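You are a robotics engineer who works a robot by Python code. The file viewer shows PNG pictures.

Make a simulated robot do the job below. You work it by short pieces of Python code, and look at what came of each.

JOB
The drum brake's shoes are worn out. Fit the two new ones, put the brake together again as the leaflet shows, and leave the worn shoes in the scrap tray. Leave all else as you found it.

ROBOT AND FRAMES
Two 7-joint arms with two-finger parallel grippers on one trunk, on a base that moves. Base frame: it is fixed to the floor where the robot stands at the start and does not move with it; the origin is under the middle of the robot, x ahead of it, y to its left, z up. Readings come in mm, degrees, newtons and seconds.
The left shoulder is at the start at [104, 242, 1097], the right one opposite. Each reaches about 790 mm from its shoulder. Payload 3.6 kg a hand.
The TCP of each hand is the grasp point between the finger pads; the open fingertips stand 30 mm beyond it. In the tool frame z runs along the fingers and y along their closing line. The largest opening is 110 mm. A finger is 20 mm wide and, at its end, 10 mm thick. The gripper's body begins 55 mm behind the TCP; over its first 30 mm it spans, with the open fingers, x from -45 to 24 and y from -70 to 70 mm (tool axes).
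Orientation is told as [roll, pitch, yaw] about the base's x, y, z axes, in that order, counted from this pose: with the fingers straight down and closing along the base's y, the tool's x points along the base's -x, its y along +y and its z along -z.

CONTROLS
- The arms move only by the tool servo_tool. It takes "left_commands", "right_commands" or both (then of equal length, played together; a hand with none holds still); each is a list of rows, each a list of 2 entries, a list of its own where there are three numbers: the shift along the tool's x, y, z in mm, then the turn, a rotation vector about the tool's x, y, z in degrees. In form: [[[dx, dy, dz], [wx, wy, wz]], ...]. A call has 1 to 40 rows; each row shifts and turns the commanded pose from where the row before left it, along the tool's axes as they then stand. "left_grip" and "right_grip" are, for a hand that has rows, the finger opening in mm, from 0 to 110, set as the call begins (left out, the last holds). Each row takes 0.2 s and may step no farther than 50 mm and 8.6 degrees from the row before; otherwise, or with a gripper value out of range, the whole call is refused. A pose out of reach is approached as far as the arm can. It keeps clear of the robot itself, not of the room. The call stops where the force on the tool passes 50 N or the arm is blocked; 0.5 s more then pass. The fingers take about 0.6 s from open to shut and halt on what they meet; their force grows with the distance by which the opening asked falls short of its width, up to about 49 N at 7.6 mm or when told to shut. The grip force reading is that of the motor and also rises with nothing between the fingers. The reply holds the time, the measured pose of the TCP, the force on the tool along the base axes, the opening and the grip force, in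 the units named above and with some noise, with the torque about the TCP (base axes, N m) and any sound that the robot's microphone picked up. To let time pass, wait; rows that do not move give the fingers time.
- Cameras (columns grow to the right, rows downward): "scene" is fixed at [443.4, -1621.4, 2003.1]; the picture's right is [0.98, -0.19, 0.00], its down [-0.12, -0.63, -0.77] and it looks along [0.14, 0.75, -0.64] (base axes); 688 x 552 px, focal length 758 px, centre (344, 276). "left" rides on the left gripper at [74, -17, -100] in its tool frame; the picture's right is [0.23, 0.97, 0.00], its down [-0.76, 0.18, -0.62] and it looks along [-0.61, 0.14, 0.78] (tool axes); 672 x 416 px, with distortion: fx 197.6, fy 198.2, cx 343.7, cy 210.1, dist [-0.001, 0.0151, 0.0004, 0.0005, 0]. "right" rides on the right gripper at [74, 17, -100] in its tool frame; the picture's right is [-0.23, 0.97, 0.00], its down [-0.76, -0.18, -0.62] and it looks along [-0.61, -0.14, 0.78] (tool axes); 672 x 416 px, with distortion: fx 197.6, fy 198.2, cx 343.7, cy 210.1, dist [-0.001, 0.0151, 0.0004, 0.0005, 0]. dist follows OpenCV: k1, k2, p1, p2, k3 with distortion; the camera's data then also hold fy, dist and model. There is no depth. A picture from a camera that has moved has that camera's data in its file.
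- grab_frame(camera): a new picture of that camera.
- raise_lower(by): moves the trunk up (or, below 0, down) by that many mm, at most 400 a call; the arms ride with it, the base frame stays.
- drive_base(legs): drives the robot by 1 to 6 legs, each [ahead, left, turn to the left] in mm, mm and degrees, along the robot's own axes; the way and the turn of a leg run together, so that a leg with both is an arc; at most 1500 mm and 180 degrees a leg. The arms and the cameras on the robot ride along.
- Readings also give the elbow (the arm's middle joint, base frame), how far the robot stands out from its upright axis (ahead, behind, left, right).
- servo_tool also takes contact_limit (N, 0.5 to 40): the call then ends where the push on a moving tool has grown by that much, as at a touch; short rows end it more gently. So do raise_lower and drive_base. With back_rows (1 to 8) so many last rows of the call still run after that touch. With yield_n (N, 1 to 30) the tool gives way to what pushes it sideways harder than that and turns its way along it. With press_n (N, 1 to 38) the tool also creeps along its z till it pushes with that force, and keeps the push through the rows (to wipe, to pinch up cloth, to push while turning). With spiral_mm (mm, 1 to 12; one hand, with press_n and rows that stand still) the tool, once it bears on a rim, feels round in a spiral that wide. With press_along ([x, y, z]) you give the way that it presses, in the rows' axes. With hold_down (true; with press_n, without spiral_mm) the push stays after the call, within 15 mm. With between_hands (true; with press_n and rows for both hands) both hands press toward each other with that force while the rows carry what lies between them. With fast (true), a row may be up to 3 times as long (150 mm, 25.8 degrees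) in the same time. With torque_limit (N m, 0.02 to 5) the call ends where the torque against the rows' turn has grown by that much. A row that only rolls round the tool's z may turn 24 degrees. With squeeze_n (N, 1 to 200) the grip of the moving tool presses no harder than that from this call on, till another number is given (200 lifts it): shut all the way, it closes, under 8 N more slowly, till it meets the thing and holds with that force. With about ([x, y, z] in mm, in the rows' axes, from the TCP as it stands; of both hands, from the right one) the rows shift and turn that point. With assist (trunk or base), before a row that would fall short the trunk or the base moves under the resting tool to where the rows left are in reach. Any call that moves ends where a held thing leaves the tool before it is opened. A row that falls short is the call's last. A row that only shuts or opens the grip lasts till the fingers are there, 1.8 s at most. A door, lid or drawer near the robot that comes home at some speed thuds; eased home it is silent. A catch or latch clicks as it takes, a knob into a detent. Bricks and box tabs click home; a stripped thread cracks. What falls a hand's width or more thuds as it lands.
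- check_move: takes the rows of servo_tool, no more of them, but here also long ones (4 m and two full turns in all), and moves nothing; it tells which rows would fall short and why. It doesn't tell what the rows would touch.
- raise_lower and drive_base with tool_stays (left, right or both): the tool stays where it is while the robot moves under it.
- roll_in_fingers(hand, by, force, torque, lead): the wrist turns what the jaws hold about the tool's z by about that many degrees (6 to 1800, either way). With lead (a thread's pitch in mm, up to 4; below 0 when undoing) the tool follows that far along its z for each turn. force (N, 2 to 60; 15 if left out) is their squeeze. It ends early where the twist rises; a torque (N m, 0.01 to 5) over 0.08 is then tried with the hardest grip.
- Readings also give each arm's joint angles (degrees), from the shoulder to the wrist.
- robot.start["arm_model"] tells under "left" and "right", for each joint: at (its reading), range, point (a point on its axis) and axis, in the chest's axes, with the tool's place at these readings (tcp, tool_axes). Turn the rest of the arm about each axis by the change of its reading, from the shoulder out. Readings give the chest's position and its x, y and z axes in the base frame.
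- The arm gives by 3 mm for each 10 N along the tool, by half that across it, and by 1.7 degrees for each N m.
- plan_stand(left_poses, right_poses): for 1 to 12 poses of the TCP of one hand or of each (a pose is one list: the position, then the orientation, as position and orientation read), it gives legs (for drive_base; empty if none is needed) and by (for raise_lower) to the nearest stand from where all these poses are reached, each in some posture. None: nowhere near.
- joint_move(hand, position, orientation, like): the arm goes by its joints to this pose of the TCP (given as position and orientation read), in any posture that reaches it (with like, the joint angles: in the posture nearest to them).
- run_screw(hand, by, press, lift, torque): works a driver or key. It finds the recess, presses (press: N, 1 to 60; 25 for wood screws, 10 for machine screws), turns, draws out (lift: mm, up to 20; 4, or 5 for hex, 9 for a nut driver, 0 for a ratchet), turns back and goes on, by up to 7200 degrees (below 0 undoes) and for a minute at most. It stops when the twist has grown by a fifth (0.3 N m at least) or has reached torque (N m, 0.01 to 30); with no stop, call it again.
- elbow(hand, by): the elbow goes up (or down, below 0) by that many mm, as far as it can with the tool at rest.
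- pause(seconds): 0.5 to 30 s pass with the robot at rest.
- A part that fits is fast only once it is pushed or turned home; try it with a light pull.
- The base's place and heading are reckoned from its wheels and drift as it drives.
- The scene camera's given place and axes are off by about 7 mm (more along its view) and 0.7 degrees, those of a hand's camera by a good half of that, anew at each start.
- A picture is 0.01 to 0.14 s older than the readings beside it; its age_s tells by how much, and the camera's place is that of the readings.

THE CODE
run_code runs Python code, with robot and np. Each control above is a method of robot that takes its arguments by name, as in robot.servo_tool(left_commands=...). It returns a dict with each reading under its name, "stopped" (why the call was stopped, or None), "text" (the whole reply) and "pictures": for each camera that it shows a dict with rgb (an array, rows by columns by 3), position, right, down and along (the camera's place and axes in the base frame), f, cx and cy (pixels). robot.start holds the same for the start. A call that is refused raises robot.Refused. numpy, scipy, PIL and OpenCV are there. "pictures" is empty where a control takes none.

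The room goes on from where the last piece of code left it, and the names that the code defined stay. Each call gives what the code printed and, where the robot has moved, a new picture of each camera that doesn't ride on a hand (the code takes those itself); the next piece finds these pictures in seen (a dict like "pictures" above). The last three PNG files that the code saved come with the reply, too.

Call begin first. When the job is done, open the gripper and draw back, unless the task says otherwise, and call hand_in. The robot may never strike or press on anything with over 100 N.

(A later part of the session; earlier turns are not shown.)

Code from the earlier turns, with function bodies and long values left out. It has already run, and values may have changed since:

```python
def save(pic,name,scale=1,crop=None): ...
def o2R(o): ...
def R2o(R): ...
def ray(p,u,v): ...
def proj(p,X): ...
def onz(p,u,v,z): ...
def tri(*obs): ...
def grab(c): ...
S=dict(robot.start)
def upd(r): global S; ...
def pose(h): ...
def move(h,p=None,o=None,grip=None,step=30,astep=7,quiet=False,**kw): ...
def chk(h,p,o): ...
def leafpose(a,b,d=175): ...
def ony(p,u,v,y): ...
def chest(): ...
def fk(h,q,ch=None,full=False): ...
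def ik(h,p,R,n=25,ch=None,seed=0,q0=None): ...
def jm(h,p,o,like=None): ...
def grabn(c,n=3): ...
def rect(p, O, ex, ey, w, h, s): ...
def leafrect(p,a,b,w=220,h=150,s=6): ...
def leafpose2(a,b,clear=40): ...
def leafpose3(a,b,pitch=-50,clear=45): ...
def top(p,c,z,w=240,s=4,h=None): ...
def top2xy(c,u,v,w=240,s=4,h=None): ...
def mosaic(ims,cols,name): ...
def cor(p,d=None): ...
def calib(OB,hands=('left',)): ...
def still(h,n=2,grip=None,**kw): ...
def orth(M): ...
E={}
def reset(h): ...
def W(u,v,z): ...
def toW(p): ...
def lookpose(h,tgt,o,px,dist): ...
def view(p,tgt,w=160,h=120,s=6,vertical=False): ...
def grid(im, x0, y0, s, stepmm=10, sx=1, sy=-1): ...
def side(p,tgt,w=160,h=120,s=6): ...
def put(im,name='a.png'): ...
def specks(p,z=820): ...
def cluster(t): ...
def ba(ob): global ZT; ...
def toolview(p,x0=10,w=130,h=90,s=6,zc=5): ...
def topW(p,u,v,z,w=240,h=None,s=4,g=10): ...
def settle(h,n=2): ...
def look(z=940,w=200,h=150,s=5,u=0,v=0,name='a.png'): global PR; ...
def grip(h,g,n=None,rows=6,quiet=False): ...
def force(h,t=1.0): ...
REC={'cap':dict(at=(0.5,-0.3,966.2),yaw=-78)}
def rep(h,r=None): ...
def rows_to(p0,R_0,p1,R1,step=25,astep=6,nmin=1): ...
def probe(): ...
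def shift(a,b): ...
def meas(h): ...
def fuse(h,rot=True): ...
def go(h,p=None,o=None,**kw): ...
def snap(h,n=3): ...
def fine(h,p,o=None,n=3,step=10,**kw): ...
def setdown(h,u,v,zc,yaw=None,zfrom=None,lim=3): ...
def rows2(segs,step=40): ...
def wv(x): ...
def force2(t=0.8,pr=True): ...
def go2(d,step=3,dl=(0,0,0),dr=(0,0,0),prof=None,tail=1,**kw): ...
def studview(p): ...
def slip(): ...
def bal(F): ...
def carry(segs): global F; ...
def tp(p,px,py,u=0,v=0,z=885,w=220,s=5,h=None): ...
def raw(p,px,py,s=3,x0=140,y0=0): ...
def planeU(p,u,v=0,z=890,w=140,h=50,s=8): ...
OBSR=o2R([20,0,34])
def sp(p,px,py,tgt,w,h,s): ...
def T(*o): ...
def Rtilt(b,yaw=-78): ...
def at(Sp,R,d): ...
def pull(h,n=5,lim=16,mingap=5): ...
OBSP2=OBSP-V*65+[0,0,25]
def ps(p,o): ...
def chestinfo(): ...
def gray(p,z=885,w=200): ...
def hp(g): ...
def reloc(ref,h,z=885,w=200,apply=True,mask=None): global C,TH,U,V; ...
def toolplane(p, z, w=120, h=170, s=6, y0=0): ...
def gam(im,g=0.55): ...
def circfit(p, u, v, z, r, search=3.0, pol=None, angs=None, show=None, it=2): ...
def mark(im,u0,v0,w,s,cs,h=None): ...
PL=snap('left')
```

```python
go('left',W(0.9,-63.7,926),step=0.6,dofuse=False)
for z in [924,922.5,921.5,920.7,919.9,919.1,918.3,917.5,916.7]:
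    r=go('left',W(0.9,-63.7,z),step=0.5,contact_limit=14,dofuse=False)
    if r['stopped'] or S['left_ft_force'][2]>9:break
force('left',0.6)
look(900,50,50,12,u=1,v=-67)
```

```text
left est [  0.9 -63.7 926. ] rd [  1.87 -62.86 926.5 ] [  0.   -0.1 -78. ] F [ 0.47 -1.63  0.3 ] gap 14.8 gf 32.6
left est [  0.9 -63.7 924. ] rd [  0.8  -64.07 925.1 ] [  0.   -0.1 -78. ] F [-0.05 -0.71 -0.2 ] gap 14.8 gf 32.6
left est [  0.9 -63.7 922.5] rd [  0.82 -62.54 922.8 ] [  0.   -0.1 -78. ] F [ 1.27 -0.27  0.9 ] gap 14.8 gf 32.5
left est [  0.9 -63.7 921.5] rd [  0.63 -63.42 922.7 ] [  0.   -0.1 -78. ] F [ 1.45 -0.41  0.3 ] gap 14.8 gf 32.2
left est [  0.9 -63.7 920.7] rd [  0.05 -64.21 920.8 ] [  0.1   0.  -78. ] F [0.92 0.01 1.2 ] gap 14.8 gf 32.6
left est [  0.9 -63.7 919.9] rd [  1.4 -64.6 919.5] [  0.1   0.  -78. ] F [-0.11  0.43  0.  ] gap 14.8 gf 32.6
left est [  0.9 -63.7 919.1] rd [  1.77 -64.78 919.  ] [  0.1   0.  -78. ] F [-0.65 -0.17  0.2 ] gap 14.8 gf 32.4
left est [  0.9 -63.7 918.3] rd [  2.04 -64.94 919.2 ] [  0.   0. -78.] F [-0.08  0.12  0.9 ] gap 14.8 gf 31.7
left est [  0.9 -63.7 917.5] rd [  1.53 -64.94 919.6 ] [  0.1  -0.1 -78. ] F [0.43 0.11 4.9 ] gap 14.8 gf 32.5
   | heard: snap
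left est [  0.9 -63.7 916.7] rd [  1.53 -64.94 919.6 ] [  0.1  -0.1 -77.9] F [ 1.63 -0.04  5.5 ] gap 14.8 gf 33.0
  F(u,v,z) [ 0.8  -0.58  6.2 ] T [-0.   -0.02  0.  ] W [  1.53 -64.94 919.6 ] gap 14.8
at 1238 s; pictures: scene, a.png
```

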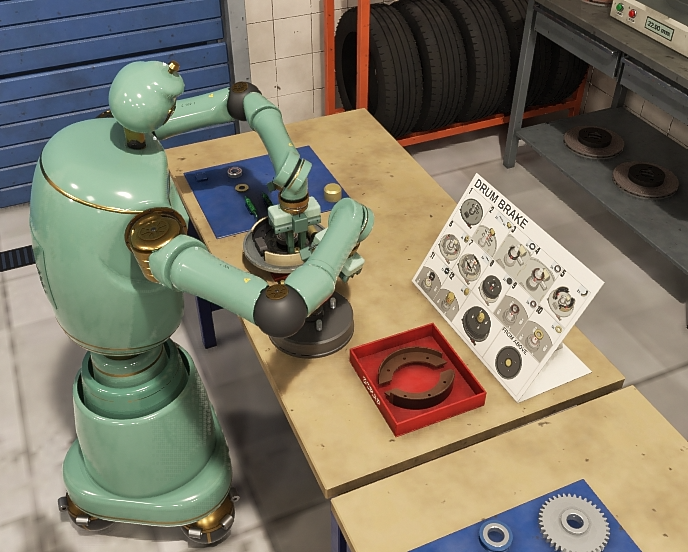

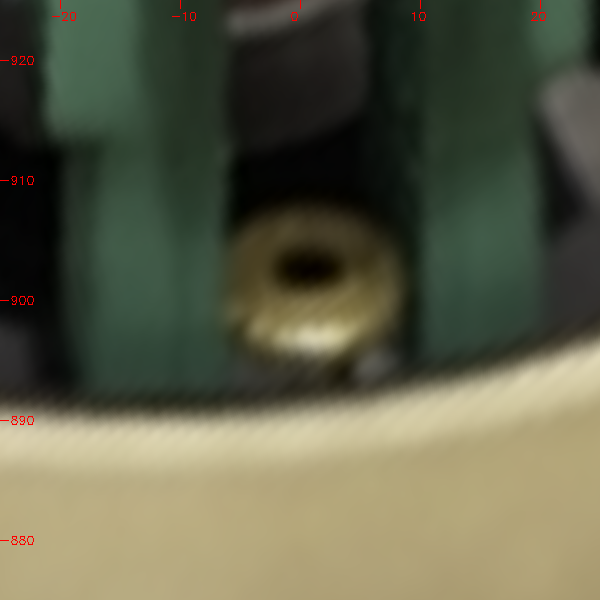

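```python
for z in [917.8,918.6,919.3,920,920.7,921.4]:
    r=go('left',W(0.9,-63.7,z),step=0.5,dofuse=False)
    if S['left_ft_force'][2]<-2.5 or 'pop' in r['text']:break
force('left',0.6)
go('left',d=[0,0,-1.0],step=0.5,dofuse=False)
grip('left',25)
go('left',W(0.9,-63.7,940),step=3,quiet=True)
reset('left')
go('left',W(0.9,-63.7,1010),step=15,quiet=True)
fine('left',W(0,-45,1010),n=1,grip=100)
PL=snap('left');put(topW(PL,0,0,888.7,220,220,4),'c.png')
for k in ['spN','spF']:
    print(k,{a:(b if not isinstance(b,dict) else 'pic') for a,b in REC[k].items()})
```

```text
array([ 0.9 ,  0.43, -0.  ]), 'down': array([ 0.34, -0.7 ,  0.63]), 'along': array([ 0.27, -0.57, -0.78]), 'f': 197.6, 'cx': 343.7, 'cy': 210.1, 'fy': 198.2, 'dist': array([-0.  ,  0.02,  0.  ,  0.  ,  0.  ]), 'model': 'radial', 'age_s': 0.107, 'rgb': array([[[ 42.  ,  51.  ,  37.67],
        [ 41.33,  51.33,  37.67],
        [ 41.33,  51.  ,  37.33],
        ...,
        [164.67, 141.  ,  94.67],
        [166.33, 142.33,  96.33],
        [165.  , 140.67,  95.33]],

       [[ 41.67,  51.67,  37.67],
        [ 42.  ,  51.67,  37.67],
        [ 41.67,  51.33,  37.67],
        ...,
        [165.33, 141.  ,  95.  ],
        [164.33, 140.33,  94.33],
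        [164.33, 140.  ,  95.  ]],

       [[ 41.67,  52.33,  38.  ],
        [ 42.  ,  52.33,  38.33],
        [ 42.  ,  52.  ,  38.33],
        ...,
        [165.33, 140.67,  95.  ],
        [164.67, 140.33,  94.33],
        [165.  , 140.33,  94.67]],

       ...,

       [[117.  , 106.  ,  78.67],
        [120.  , 109.  ,  81.67],
        [123.67, 113.33,  85.  ],
        ...,
        [ 39.  ,  35.33,  30.33],
        [ 33.33,  30.  ,  24.67],
        [ 29.67,  27.33,  22.  ]],

       [[121.67, 110.33,  82.67],
        [124.33, 113.67,  85.33],
        [127.33, 116.33,  87.67],
        ...,
        [ 58.  ,  54.33,  46.  ],
        [ 55.33,  51.67,  43.67],
        [ 54.67,  50.67,  42.  ]],

       [[125.33, 114.67,  86.  ],
        [128.  , 117.  ,  88.  ],
        [128.33, 117.  ,  88.33],
        ...,
        [ 92.33,  87.33,  76.33],
        [ 91.  ,  86.  ,  75.33],
        [ 88.67,  83.67,  72.67]]], shape=(416, 672, 3), dtype=float32), 'hand': 'left', 'tcp': array([ 633.25, -148.09,  933.94]), 'R': array([[-0.21,  0.98, -0.  ],
       [ 0.98,  0.21,  0.  ],
       [ 0.  , -0.  , -1.  ]]), 'raw': {'position': array([ 601.3 ,  -79.47, 1034.11]), 'right': array([ 0.9 ,  0.43, -0.  ]), 'down': array([ 0.33, -0.71,  0.62]), 'along': array([ 0.26, -0.56, -0.78])}}, {'position': array([ 588.45, -367.09, 1014.95]), 'right': array([-0.33,  0.88,  0.33]), 'down': array([0.84, 0.11, 0.53]), 'along': array([ 0.43,  0.45, -0.78]), 'f': 197.6, 'cx': 343.7, 'cy': 210.1, 'fy': 198.2, 'dist': array([-0.  ,  0.02,  0.  ,  0.  ,  0.  ]), 'model': 'radial', 'age_s': 0.086, 'rgb': array([[[ 24.67,  24.  ,  20.67],
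        [ 24.33,  23.33,  20.33],
        [ 24.  ,  23.  ,  20.  ],
        ...,
        [159.33, 140.33, 100.  ],
        [160.  , 142.  , 101.33],
        [159.33, 142.  , 101.  ]],

       [[ 24.67,  24.  ,  20.33],
        [ 23.33,  22.67,  19.67],
        [ 24.  ,  23.67,  20.33],
        ...,
        [159.33, 140.67, 100.67],
        [159.67, 141.33, 101.33],
        [158.67, 140.  ,  99.67]],

       [[ 24.  ,  23.33,  20.67],
        [ 24.33,  23.67,  21.  ],
        [ 23.67,  23.33,  20.  ],
        ...,
        [159.  , 140.33, 100.33],
        [159.  , 139.67,  99.67],
        [157.67, 138.67,  98.67]],

       ...,

       [[ 78.67,  74.  ,  66.  ],
        [ 70.67,  66.33,  58.33],
        [ 74.  ,  69.  ,  61.67],
        ...,
        [127.33, 156.33, 133.33],
        [126.33, 155.33, 132.33],
        [124.67, 153.  , 130.67]],

       [[ 78.  ,  73.  ,  66.  ],
        [ 83.33,  79.  ,  71.33],
        [ 94.  ,  89.67,  81.67],
        ...,
        [129.67, 159.  , 135.67],
        [129.33, 158.33, 135.33],
        [127.67, 157.  , 133.67]],

       [[ 86.33,  80.33,  73.  ],
        [ 87.  ,  82.  ,  74.67],
        [ 85.33,  80.67,  73.33],
        ...,
        [132.33, 161.  , 137.67],
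        [129.67, 159.33, 136.  ],
        [128.  , 157.67, 134.67]]], shape=(416, 672, 3), dtype=float32), 'hand': 'right', 'tcp': array([ 638.36, -312.19,  912.84]), 'R': array([[-0.83, -0.53, -0.19],
       [-0.56,  0.78,  0.28],
       [ 0.  ,  0.34, -0.94]]), 'raw': {'position': array([ 587.35, -368.74, 1012.66]), 'right': array([-0.32,  0.89,  0.33]), 'down': array([0.84, 0.11, 0.52]), 'along': array([ 0.43,  0.45, -0.78])}}), 'out16': ({'position': array([ 600.25,  -82.  , 1050.55]), 'right': array([ 0.9 ,  0.43, -0.  ]), 'down': array([ 0.34, -0.7 ,  0.63]), 'along': array([ 0.27, -0.57, -0.78]), 'f': 197.6, 'cx': 343.7, 'cy': 210.1, 'fy': 198.2, 'dist': array([-0.  ,  0.02,  0.  ,  0.  ,  0.  ]), 'model': 'radial', 'age_s': 0.109, 'rgb': array([[[ 41.  ,  49.67,  36.33],
        [ 40.  ,  49.33,  35.67],
        [ 39.67,  49.67,  35.67],
        ...,
        [152.  , 126.67,  86.  ],
        [150.67, 126.67,  86.  ],
        [150.67, 126.67,  85.67]],

       [[ 41.  ,  51.  ,  36.67],
        [ 40.67,  50.  ,  36.33],
        [ 40.33,  50.  ,  36.33],
        ...,
        [151.33, 126.  ,  85.33],
        [150.67, 126.67,  86.  ],
        [150.  , 125.67,  85.  ]],

       [[ 40.  ,  50.33,  36.67],
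        [ 40.  ,  49.67,  36.  ],
        [ 40.  ,  50.  ,  36.33],
        ...,
        [151.  , 126.  ,  86.  ],
        [150.67, 126.33,  85.67],
        [151.  , 126.67,  86.  ]],

       ...,

       [[113.33, 102.67,  75.67],
        [114.33, 103.67,  76.67],
        [119.67, 109.33,  81.67],
        ...,
        [103.  ,  97.33,  83.33],
        [103.  ,  97.33,  83.33],
        [103.33,  98.  ,  84.  ]],

       [[116.  , 106.  ,  78.33],
        [119.  , 108.67,  81.  ],
        [123.  , 112.  ,  84.33],
        ...,
        [103.33,  96.67,  83.33],
        [102.67,  96.33,  83.  ],
        [101.67,  96.  ,  82.33]],

       [[119.67, 109.33,  82.  ],
        [122.  , 111.67,  84.  ],
        [123.  , 112.  ,  84.33],
        ...,
        [103.67,  97.33,  84.  ],
        [102.67,  96.67,  84.  ],
        [101.33,  96.  ,  82.67]]], shape=(416, 672, 3), dtype=float32), 'hand': 'left', 'tcp': array([ 632.37, -148.06,  944.05]), 'R': array([[-0.21,  0.98, -0.  ],
       [ 0.98,  0.21,  0.  ],
       [ 0.  , -0.  , -1.  ]]), 'raw': {'position': array([ 600.43,  -79.36, 1044.18]), 'right': array([ 0.9 ,  0.43, -0.  ]), 'down': array([ 0.33, -0.71,  0.62]), 'along': array([ 0.26, -0.56, -0.78])}}, {'position': array([ 588.43, -367.09, 1014.98]), 'right': array([-0.33,  0.88,  0.33]), 'down': array([0.84, 0.11, 0.53]), 'along': array([ 0.43,  0.45, -0.78]), 'f': 197.6, 'cx': 343.7, 'cy': 210.1, 'fy': 198.2, 'dist': array([-0.  ,  0.02,  0.  ,  0.  ,  0.  ]), 'model': 'radial', 'age_s': 0.088, 'rgb': array([[[ 25.  ,  24.  ,  20.67],
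        [ 25.  ,  24.33,  21.  ],
        [ 25.33,  24.67,  21.33],
        ...,
        [165.33, 146.  , 105.  ],
        [166.  , 147.  , 105.33],
        [165.67, 146.67, 104.  ]],

       [[ 25.33,  25.  ,  21.  ],
        [ 25.  ,  24.33,  21.33],
        [ 25.33,  24.33,  21.67],
        ...,
        [166.  , 146.33, 105.  ],
        [165.67, 146.67, 105.  ],
        [165.  , 145.67, 104.  ]],

       [[ 24.67,  24.  ,  20.67],
        [ 25.  ,  24.33,  21.67],
        [ 26.  ,  25.  ,  22.67],
        ...,
        [165.  , 145.67, 104.  ],
        [165.  , 145.33, 103.  ],
        [164.67, 144.33, 102.33]],

       ...,

       [[ 83.33,  78.  ,  70.67],
        [ 73.67,  69.  ,  61.33],
        [ 75.67,  71.33,  63.67],
        ...,
        [131.33, 160.33, 137.33],
        [129.67, 159.33, 136.  ],
        [128.  , 157.67, 134.67]],

       [[ 80.67,  76.  ,  68.67],
        [ 86.33,  81.67,  74.  ],
        [ 96.67,  92.  ,  84.33],
        ...,
        [134.33, 164.  , 140.33],
        [132.33, 162.  , 138.33],
        [131.33, 161.  , 137.33]],

       [[ 89.  ,  84.  ,  76.  ],
        [ 90.  ,  85.67,  77.  ],
        [ 89.  ,  84.67,  76.33],
        ...,
        [136.  , 166.  , 142.33],
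        [134.  , 164.  , 140.67],
        [133.  , 163.33, 140.  ]]], shape=(416, 672, 3), dtype=float32), 'hand': 'right', 'tcp': array([ 638.34, -312.19,  912.86]), 'R': array([[-0.83, -0.53, -0.19],
       [-0.56,  0.78,  0.28],
       [ 0.  ,  0.34, -0.94]]), 'raw': {'position': array([ 587.33, -368.74, 1012.69]), 'right': array([-0.32,  0.89,  0.33]), 'down': array([0.84, 0.11, 0.52]), 'along': array([ 0.43,  0.45, -0.78])}}), 'mat': array([ 30.17, 236.05, 872.91])}
at 1250 s; pictures: scene, c.png
```

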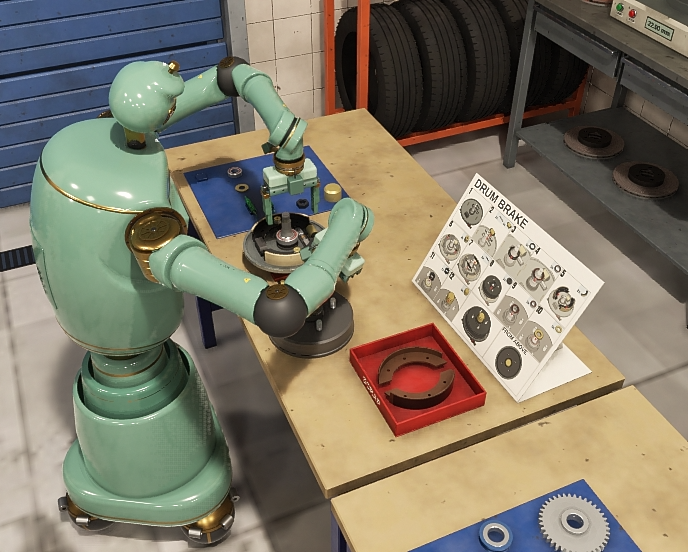

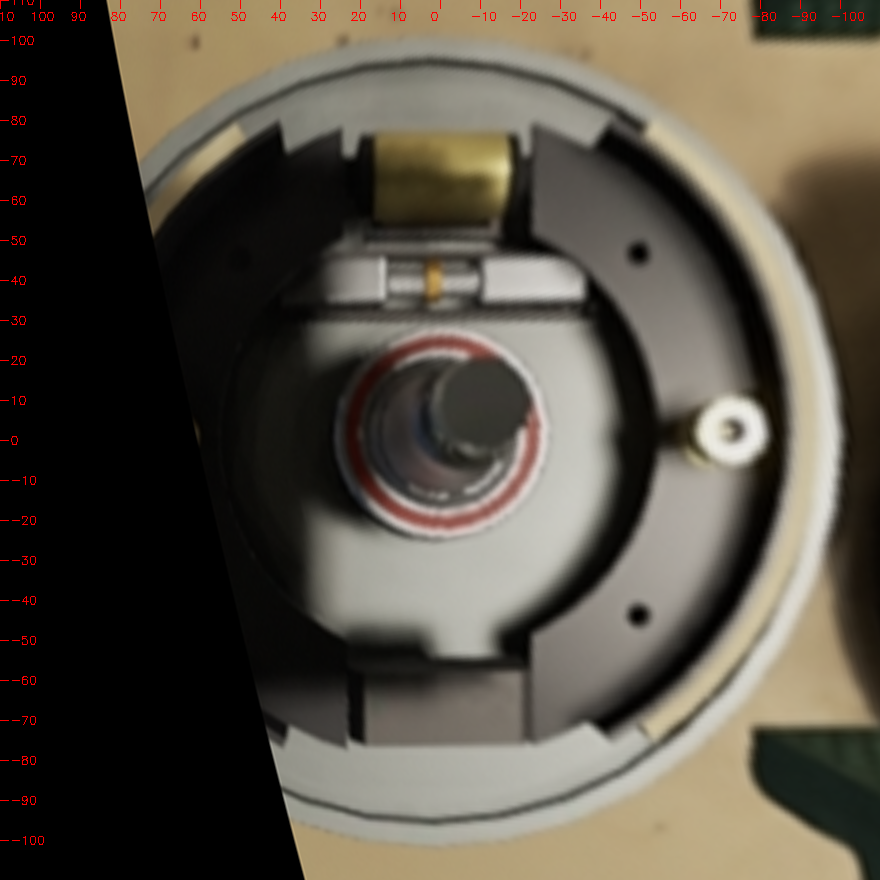

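```python
print(z, [ (k,type(v).__name__) for k,v in REC['spF'].items()], [ (k,type(v).__name__) for k,v in REC['spN'].items()])
for k in ['spN','spF']:
    for a,b in REC[k].items():
        if isinstance(b,np.ndarray): print(k,a,b)
        elif isinstance(b,tuple): print(k,a,toW(b[0]['tcp']))
        elif isinstance(b,dict): print(k,a,toW(b['tcp']))
go('left',W(5,200,1010),step=35,grip=40,quiet=True)
fine('left',W(5,225,915),n=1,step=20,grip=100)
PL=snap('left');put(topW(PL,5,235,840,160,120,6),'c.png')
```

```text
920 [('at', 'ndarray'), ('cmd', 'ndarray'), ('R', 'ndarray'), ('pic', 'dict'), ('picR', 'dict'), ('out6', 'tuple'), ('out16', 'tuple'), ('mat', 'ndarray')] [('at', 'ndarray'), ('cmd', 'ndarray'), ('R', 'ndarray'), ('pic', 'dict'), ('picR', 'dict'), ('mat', 'ndarray')]
spN at [-41.81   1.43 923.7 ]
spN cmd [-41.45   0.82 924.09]
spN R [[-0.21  0.97 -0.12]
 [ 0.98  0.21 -0.03]
 [ 0.   -0.12 -0.99]]
spN pic [-41.66   1.19 923.85]
spN picR [  17.1  -160.45  912.85]
spN mat [-20.52 232.73 871.43]
spF at [ 45.96   1.54 927.65]
spF cmd [ 46.18   0.91 927.61]
spF R [[-0.21  0.98  0.  ]
 [ 0.98  0.21  0.  ]
 [ 0.    0.   -1.  ]]
spF pic [ 46.05   1.29 927.63]
spF picR [  17.1  -160.51  912.9 ]
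spF out6 [ 46.29   1.1  933.94]
spF out16 [ 45.44   1.32 944.05]
spF mat [ 30.17 236.05 872.91]
fine: actual [  4.42 225.12 915.44] [ -0.06   0.08 -77.82]
at 1256 s; pictures: scene, c.png
```

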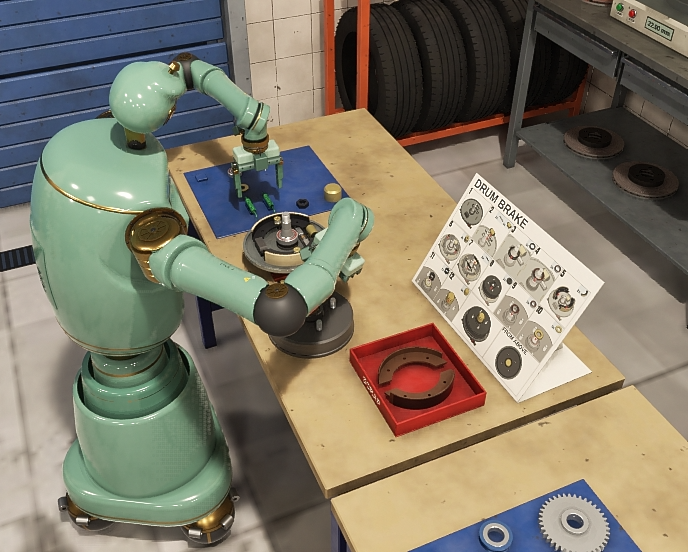

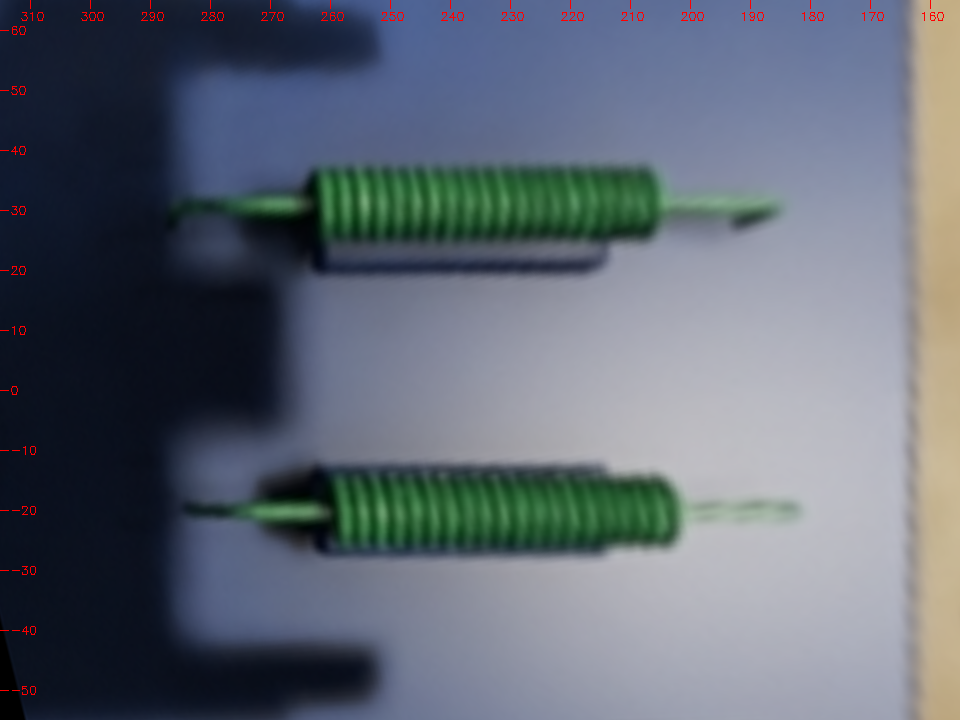

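```python
go('left',W(30.7,235.7,895),step=8,grip=24,quiet=True)
fine('left',W(30.7,235.7,882),n=1,step=4)
go('left',W(30.7,235.7,871),step=1.5,contact_limit=4)
PL=snap('left');a=topW(PL,30.7,235.7,840,130,50,7)
grip('left',0,45,rows=8);force('left',0.5)
PL=snap('left');b=topW(PL,30.7,235.7,840,130,50,7)
print(toW(PL['tcp']))
put(np.vstack([a,b]),'a.png')
put(np.hstack([toolplane(PL,31,50,130,6),toolplane(REC['spF']['pic'],31,50,130,6),toolplane(REC['spF']['out16'][0],31,50,130,6)]),'b.png')
```

```text
fine: actual [ 30.18 236.23 883.14] [  0.13   0.08 -77.92]
left est [ 30.74 235.95 870.97] rd [ 31.9  237.15 870.9 ] [  0.1   0.1 -78. ] F [-0.22 -0.06 -0.6 ] gap 24.2 gf 0.1
left est [ 30.74 235.95 870.97] rd [ 31.57 237.53 870.4 ] [  0.1   0.1 -78. ] F [-0.01  0.41  0.  ] gap 11.1 gf 48.6
  F(u,v,z) [-0.1  -0.49  0.3 ] T [-0.    0.04  0.  ] W [ 31.57 237.53 870.4 ] gap 11.1
[ 30.75 237.61 870.26]
at 1265 s; pictures: scene, a.png, b.png
```

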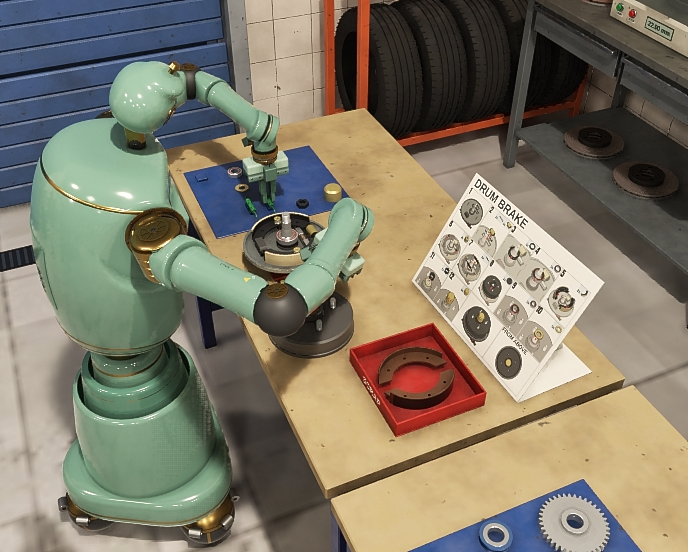

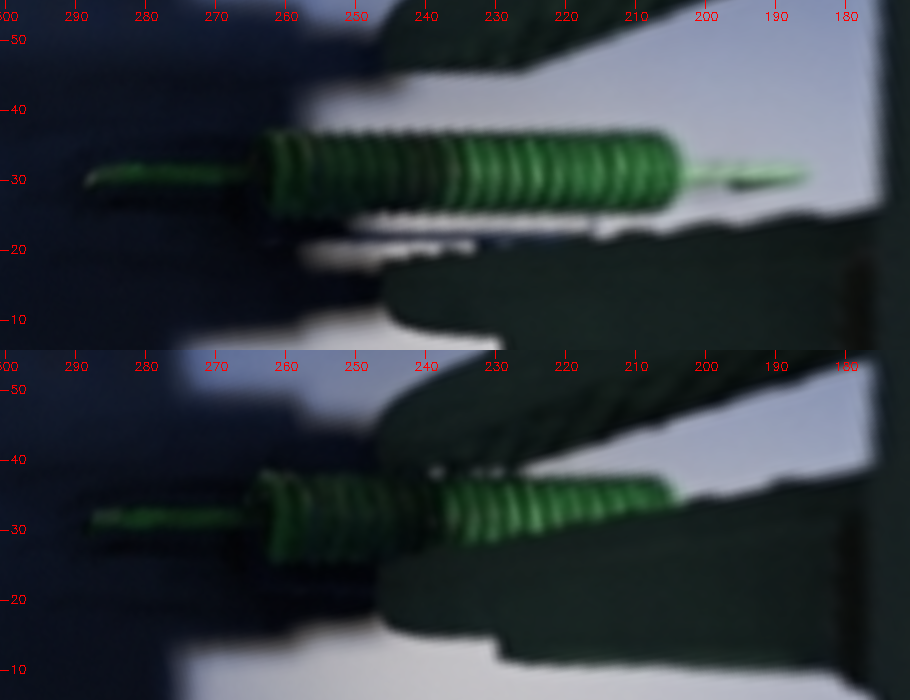

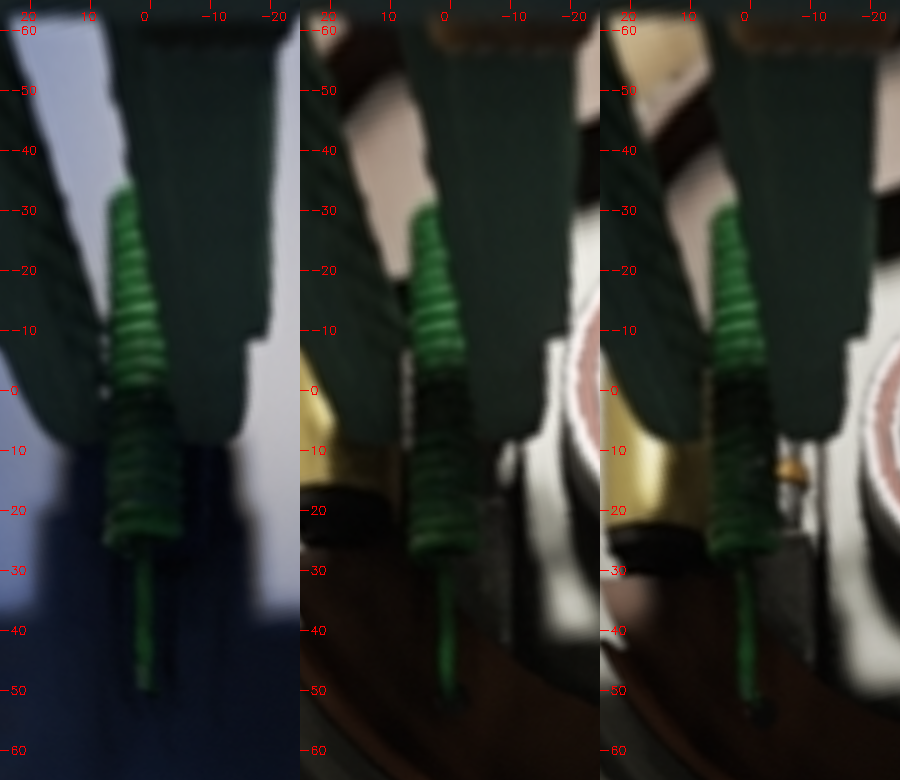

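```python
grip('left',20)
go('left',W(30.7,235.2,877),step=2,quiet=True)
fine('left',W(30.7,235.2,873.0),n=1,step=1)
grip('left',0,45,rows=8);force('left',0.5)
PL=snap('left');print(toW(PL['tcp']))
put(np.hstack([gam(toolplane(PL,31,50,130,6)),gam(toolplane(REC['spF']['pic'],31,50,130,6))]),'b.png')
```

```text
left est [ 30.74 235.95 870.97] rd [ 32.06 237.42 870.9 ] [  0.1   0.1 -78. ] F [-0.27  0.16  0.8 ] gap 20.3 gf 0.1
fine: actual [ 30.61 236.03 872.86] [  0.12   0.09 -77.93]
left est [ 30.69 235.3  872.98] rd [ 30.89 236.24 872.6 ] [  0.    0.1 -78. ] F [-0.04  0.31 -0.3 ] gap 11.5 gf 48.5
  F(u,v,z) [-0.43  0.4  -0.7 ] T [-0.06 -0.03  0.  ] W [ 30.89 236.24 872.6 ] gap 11.5
[ 30.07 236.43 873.16]
at 1272 s; pictures: scene, b.png
```

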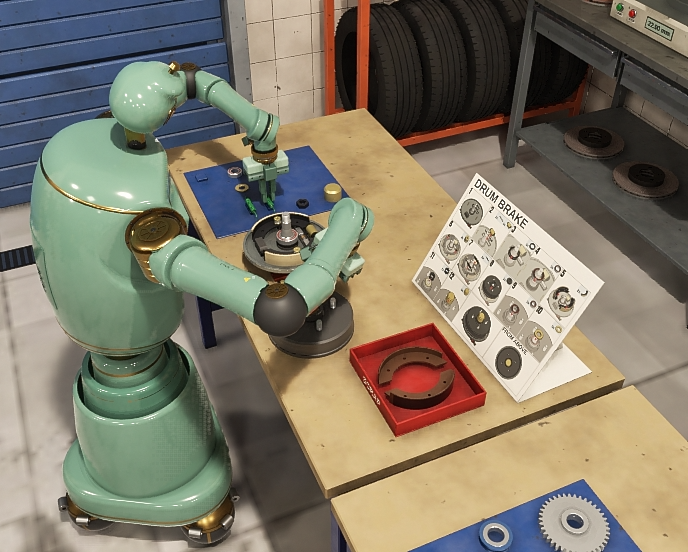

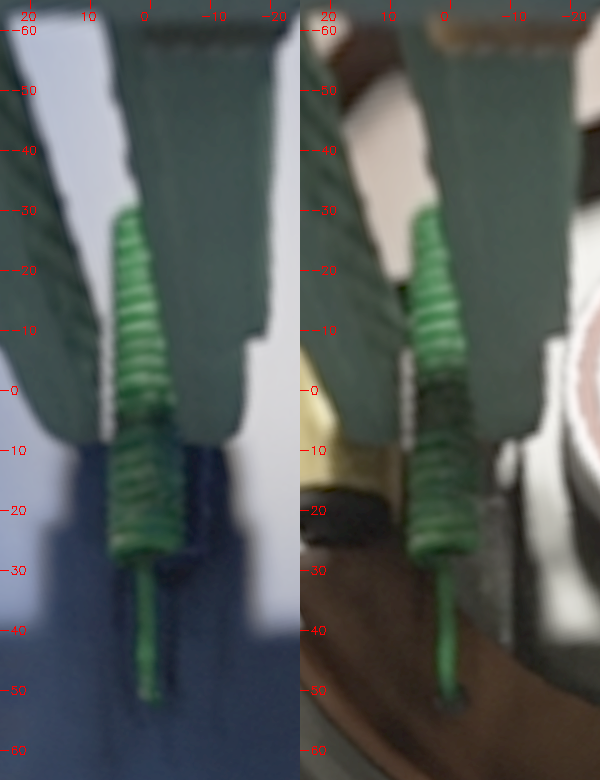

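```python
go('left',W(30.7,235.3,895),step=3,quiet=True)
go('left',W(35,235,1015),step=20,quiet=True)
go('right',W(17.1,-160.5,937),OBSR,step=12,quiet=True)
fine('right',W(17.1,-160.5,913),OBSR,n=1,step=6)
go('left',W(46,1.2,1015),-77.6,step=25,quiet=True)
fine('left',W(46,1.2,960),-77.6,n=1,step=8)
fine('left',W(46,1.2,944),-77.6,n=1,step=4)
PL=snap('left');PR=snap('right')
o=REC['spF']['out16']
put(np.vstack([gam(topW(PL,46,50,888.7,60,40,12)),gam(topW(o[0],46,50,888.7,60,40,12))]),'b.png')
put(np.hstack([gam(side(PR,W(46,-49,895),50,60,10)),gam(side(o[1],W(46,-49,895),50,60,10))]),'a.png')
```

```text
fine: actual [  16.64 -159.3   913.35] [19.72  0.15 33.96]
fine: actual [ 45.82   1.21 960.48] [  0.05   0.1  -77.34]
fine: actual [ 45.48   1.14 943.3 ] [  0.02   0.1  -77.38]
at 1289 s; pictures: scene, b.png, a.png
```

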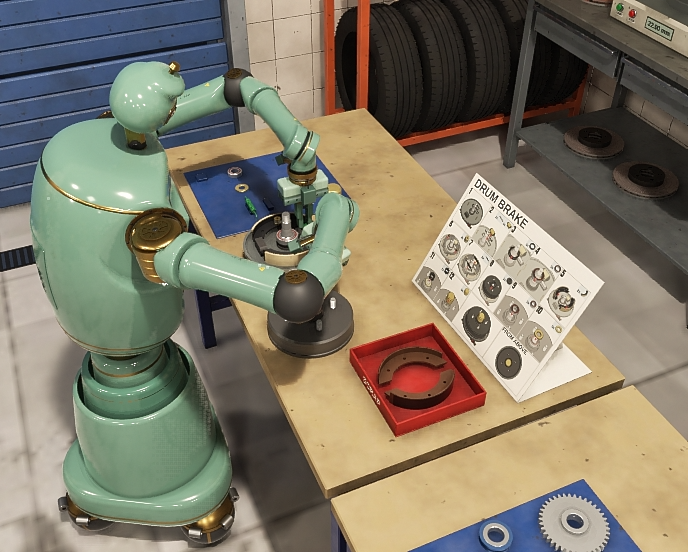

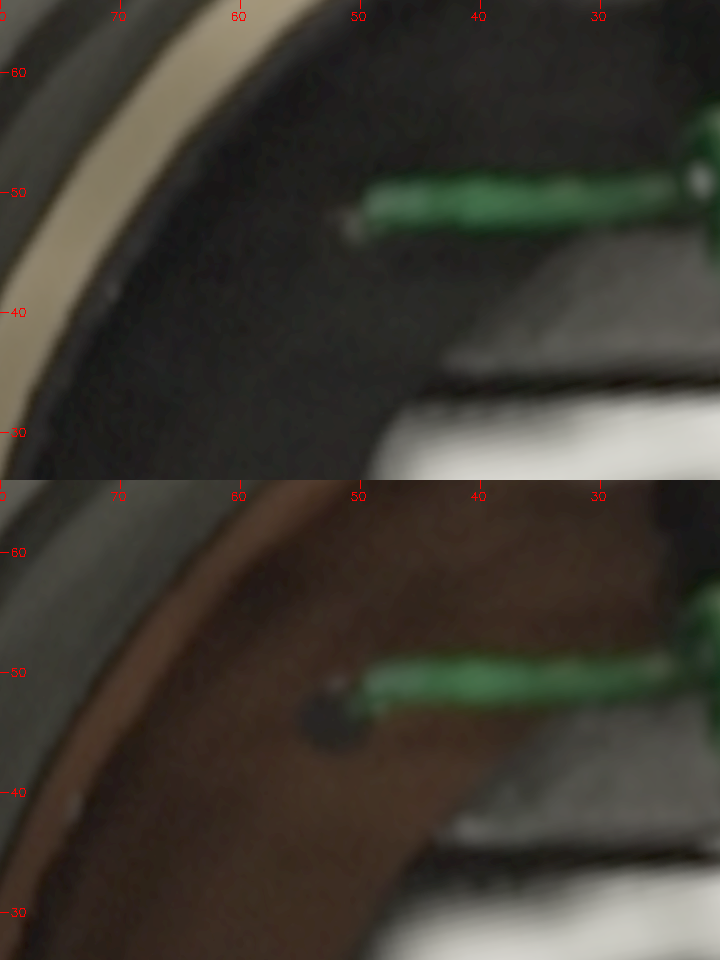

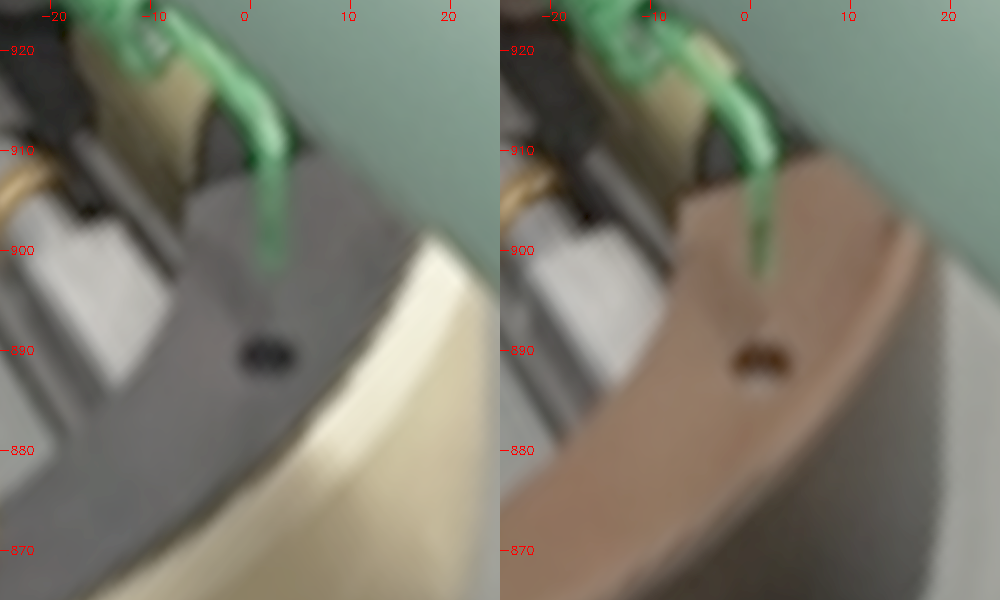

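```python
for z in [938,935,932,930]:
    r=go('left',W(45.9,1.3,z),-77.7,step=0.8,contact_limit=4,dofuse=False)
    if r['stopped']:break
force('left',0.6)
PL=snap('left');PR=snap('right')
o=REC['spF']['out6']
put(np.vstack([gam(topW(PL,46,50,888.7,60,40,12)),gam(topW(o[0],46,50,888.7,60,40,12))]),'b.png')
put(np.hstack([gam(side(PR,W(46,-49,895),50,60,10)),gam(side(o[1],W(46,-49,895),50,60,10))]),'a.png')
```

```text
left est [ 45.9   1.3 938. ] rd [ 45.16   0.83 938.  ] [  0.1   0.1 -77.3] F [-1.06 -0.18 -0.3 ] gap 11.5 gf 49.4
left est [ 45.9   1.3 935. ] rd [ 45.58   2.79 934.3 ] [  0.1   0.1 -77.3] F [-0.23  0.36 -0.1 ] gap 11.5 gf 48.9
left est [ 45.9   1.3 932. ] rd [ 47.4    1.27 931.5 ] [  0.1   0.1 -77.3] F [ 0.59 -0.12  0.1 ] gap 11.5 gf 49.3
left est [ 45.9   1.3 930. ] rd [ 47.53   0.43 929.9 ] [  0.1   0.1 -77.3] F [-0.36 -0.23  0.  ] gap 11.5 gf 48.9
  F(u,v,z) [-0.94 -0.11 -0.5 ] T [0.01 0.02 0.01] W [ 47.53   0.43 930.  ] gap 11.5
at 1296 s; pictures: scene, b.png, a.png
```

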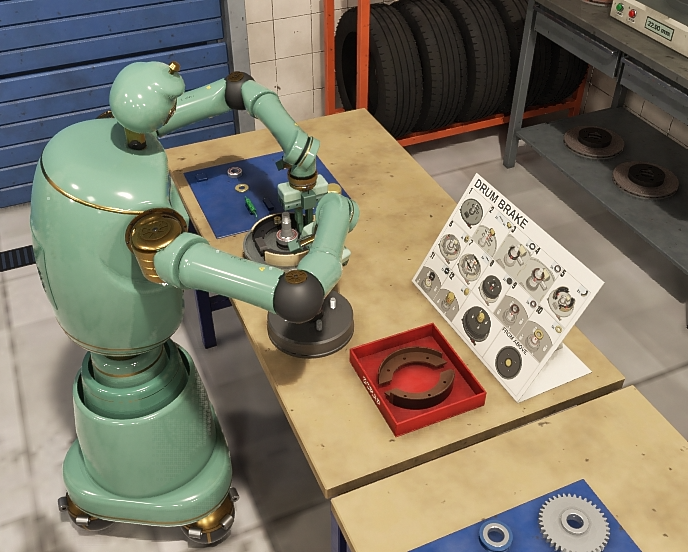

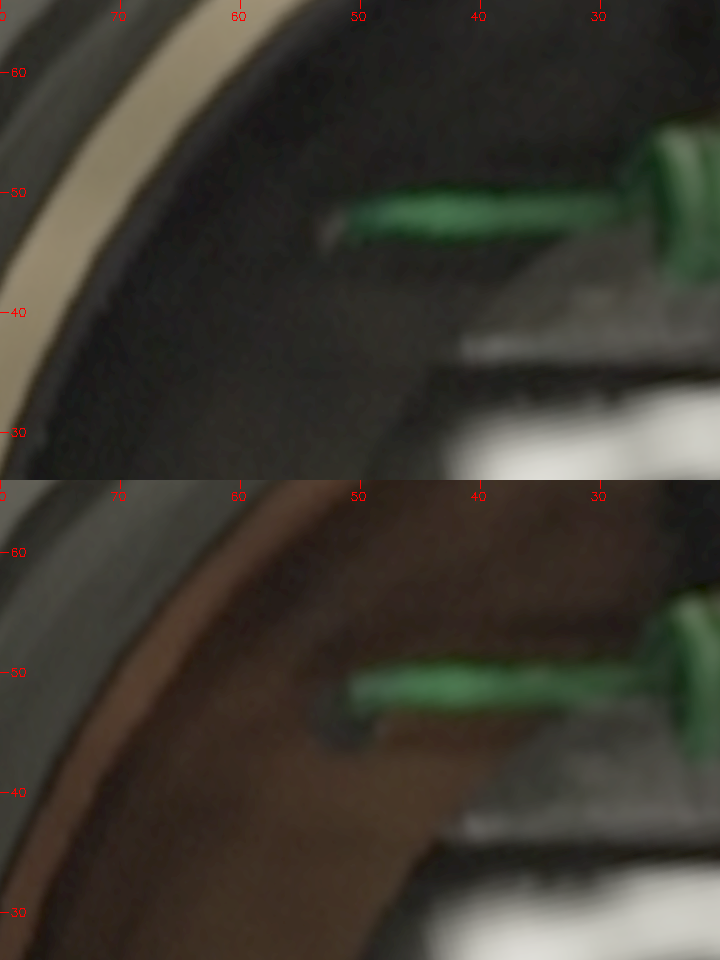

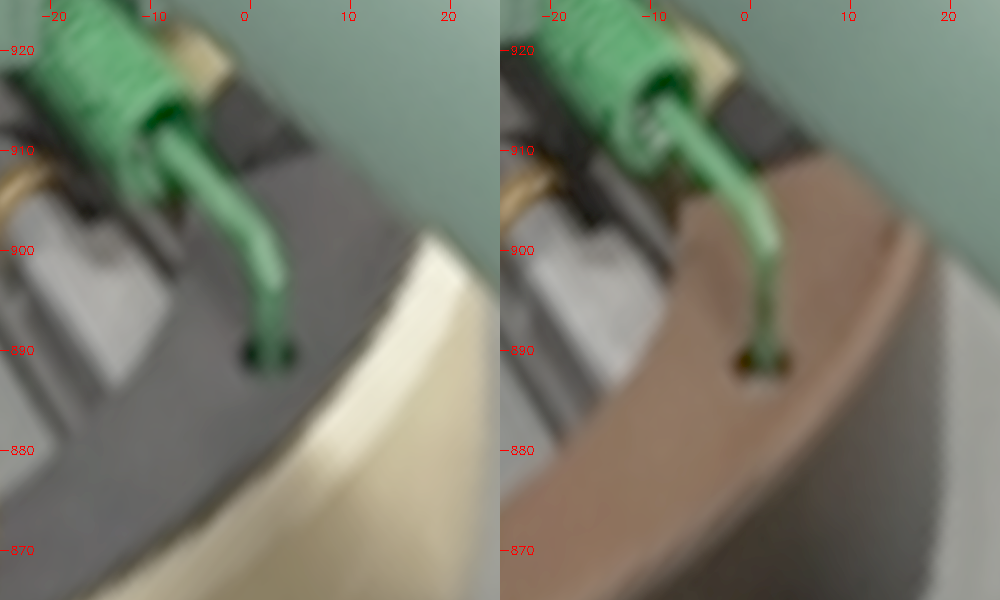

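```python
for z in [929,928.2,927.4,926.6,925.8,925,924.2,923.4]:
    r=go('left',W(45.8,1.3,z),step=0.5,contact_limit=14,dofuse=False)
    if r['stopped'] or S['left_ft_force'][2]>8:break
force('left',0.6)
PL=snap('left');PR=snap('right')
put(np.hstack([gam(side(PR,W(46,-30,895),70,60,8)),gam(side(REC['spF']['picR'],W(46,-30,895),70,60,8))]),'a.png')
put(np.hstack([gam(toolplane(PL,31,50,130,6)),gam(toolplane(REC['spF']['pic'],31,50,130,6))]),'b.png')
```

```text
left est [ 45.8   1.3 929. ] rd [ 45.77   1.31 927.8 ] [  0.1   0.1 -77.3] F [-0.64  0.34 -0.5 ] gap 11.5 gf 48.1
left est [ 45.8   1.3 928.2] rd [ 47.01   1.36 928.5 ] [  0.1   0.1 -77.3] F [ 0.38  0.33 -0.3 ] gap 11.5 gf 48.8
left est [ 45.8   1.3 927.4] rd [ 45.88   1.8  927.1 ] [  0.2   0.1 -77.3] F [1.28 0.75 4.7 ] gap 11.5 gf 48.9
   | heard: snap
left est [ 45.8   1.3 926.6] rd [ 45.88   1.8  927.1 ] [  0.2   0.1 -77.3] F [0.52 1.01 4.4 ] gap 11.5 gf 48.8
left est [ 45.8   1.3 925.8] rd [ 45.88   1.8  927.1 ] [  0.2   0.1 -77.3] F [-1.81  1.1   5.8 ] gap 11.5 gf 49.0
left est [ 45.8   1.3 925. ] rd [ 45.88   1.8  927.1 ] [  0.2   0.1 -77.3] F [-1.48  1.23  6.4 ] gap 11.5 gf 48.6
left est [ 45.8   1.3 924.2] rd [ 45.78   1.82 927.1 ] [  0.2   0.  -77.4] F [ 0.58 -0.63  8.7 ] gap 11.5 gf 49.2
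  F(u,v,z) [-0.02 -0.1   7.6 ] T [ 0.02 -0.02  0.01] W [ 45.78   1.82 927.1 ] gap 11.5
at 1303 s; pictures: scene, a.png, b.png
```

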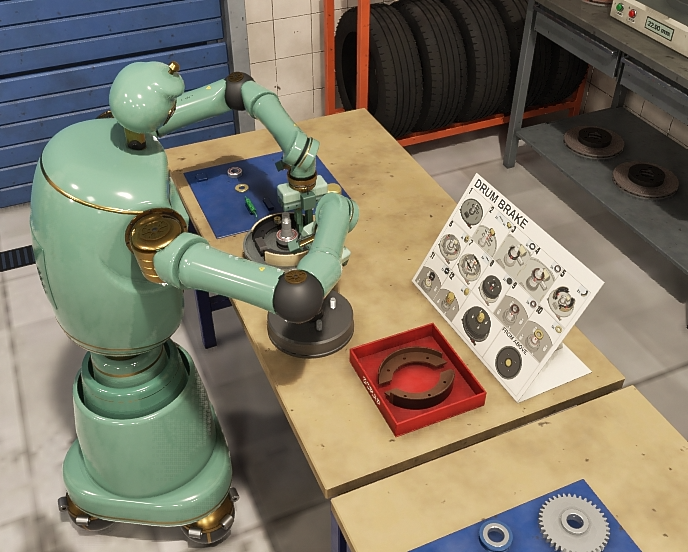

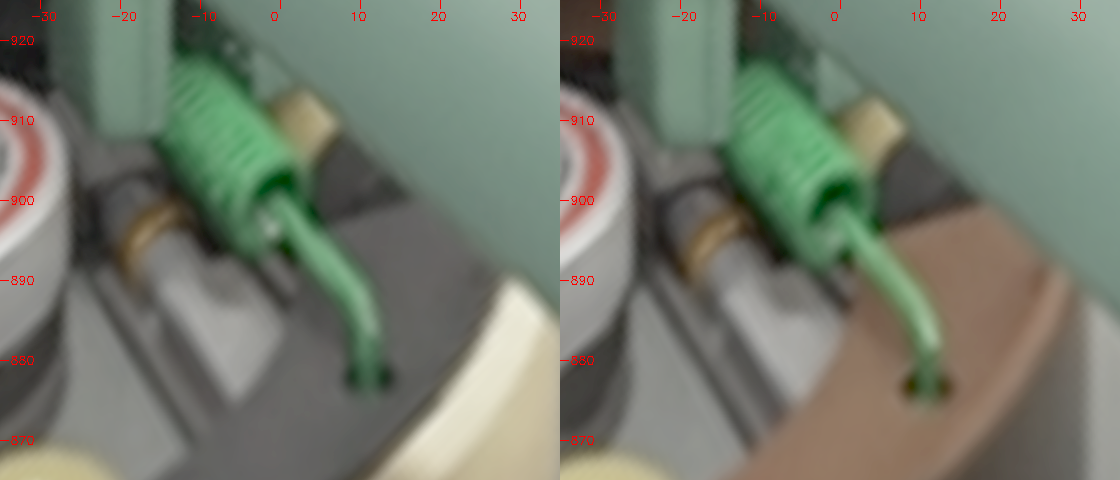

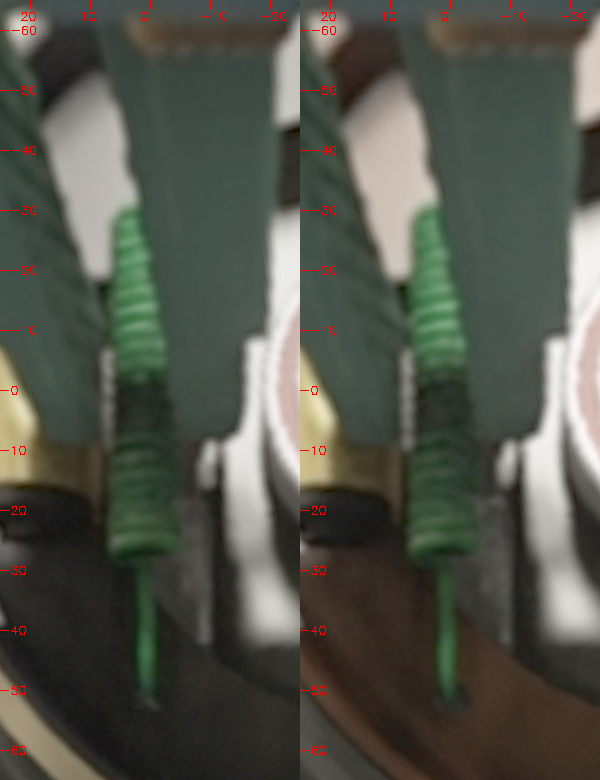

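```python
def lightpull(h,zs,lim=2.5):
    u,v,_=toW(E[h]['p'])
    for z in zs:
        r=go(h,W(u,v,z),step=0.5,dofuse=False)
        if S[h+'_ft_force'][2]<-lim or 'pop' in r['text']:break
    force(h,0.6);return z
z=lightpull('left',[925.5,926.5,927.2,927.9,928.6,929.3])
go('left',d=[0,0,-0.8],step=0.5,dofuse=False)
grip('left',16)
go('left',W(45.8,1.3,945),step=2.5,quiet=True)
reset('left')
go('left',W(45.8,1.3,1015),step=15,quiet=True)
PR=snap('right');put(gam(side(PR,W(46,0,895),120,80,7)),'a.png')
go('left',W(-20,233,1015),-78,step=35,grip=24,quiet=True)
fine('left',W(-20,233,890),n=1,step=20)
PL=snap('left');put(topW(PL,-20,233,840,130,50,7),'b.png')
```

```text
left est [ 45.8   1.3 925.5] rd [ 45.78   1.82 927.1 ] [  0.1   0.  -77.4] F [ 0.91 -1.01  3.3 ] gap 11.5 gf 48.9
left est [ 45.8   1.3 926.5] rd [ 45.88   1.8  927.1 ] [  0.1   0.1 -77.4] F [-0.67  1.17  4.2 ] gap 11.5 gf 49.3
left est [ 45.8   1.3 927.2] rd [ 45.88   1.8  927.1 ] [  0.    0.1 -77.3] F [-1.73  0.98  1.1 ] gap 11.5 gf 48.7
left est [ 45.8   1.3 927.9] rd [ 45.88   1.8  927.1 ] [  0.1   0.1 -77.3] F [ 0.52 -0.42 -2.3 ] gap 11.5 gf 49.0
left est [ 45.8   1.3 928.6] rd [ 45.88   1.8  927.1 ] [  0.    0.1 -77.3] F [-1.66  0.86 -1.5 ] gap 11.5 gf 48.9
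left est [ 45.8   1.3 929.3] rd [ 45.97   1.78 927.1 ] [  0.    0.1 -77.3] F [-2.83  1.11 -2.1 ] gap 11.5 gf 49.7
  F(u,v,z) [-2.08  1.26 -1.9 ] T [-0.02 -0.01 -0.02] W [ 45.97   1.78 927.1 ] gap 11.5
left est [ 45.8   1.3 928.5] rd [ 45.97   1.78 927.1 ] [  0.    0.1 -77.3] F [-3.48  0.94  1.3 ] gap 11.5 gf 48.7
left est [ 45.8   1.3 928.5] rd [ 47.29   2.22 927.8 ] [  0.    0.1 -77.3] F [1.26 0.14 1.  ] gap 16.6 gf 0.3
fine: actual [-18.52 232.61 889.89] [  0.13  -0.13 -78.22]
at 1321 s; pictures: scene, a.png, b.png
```

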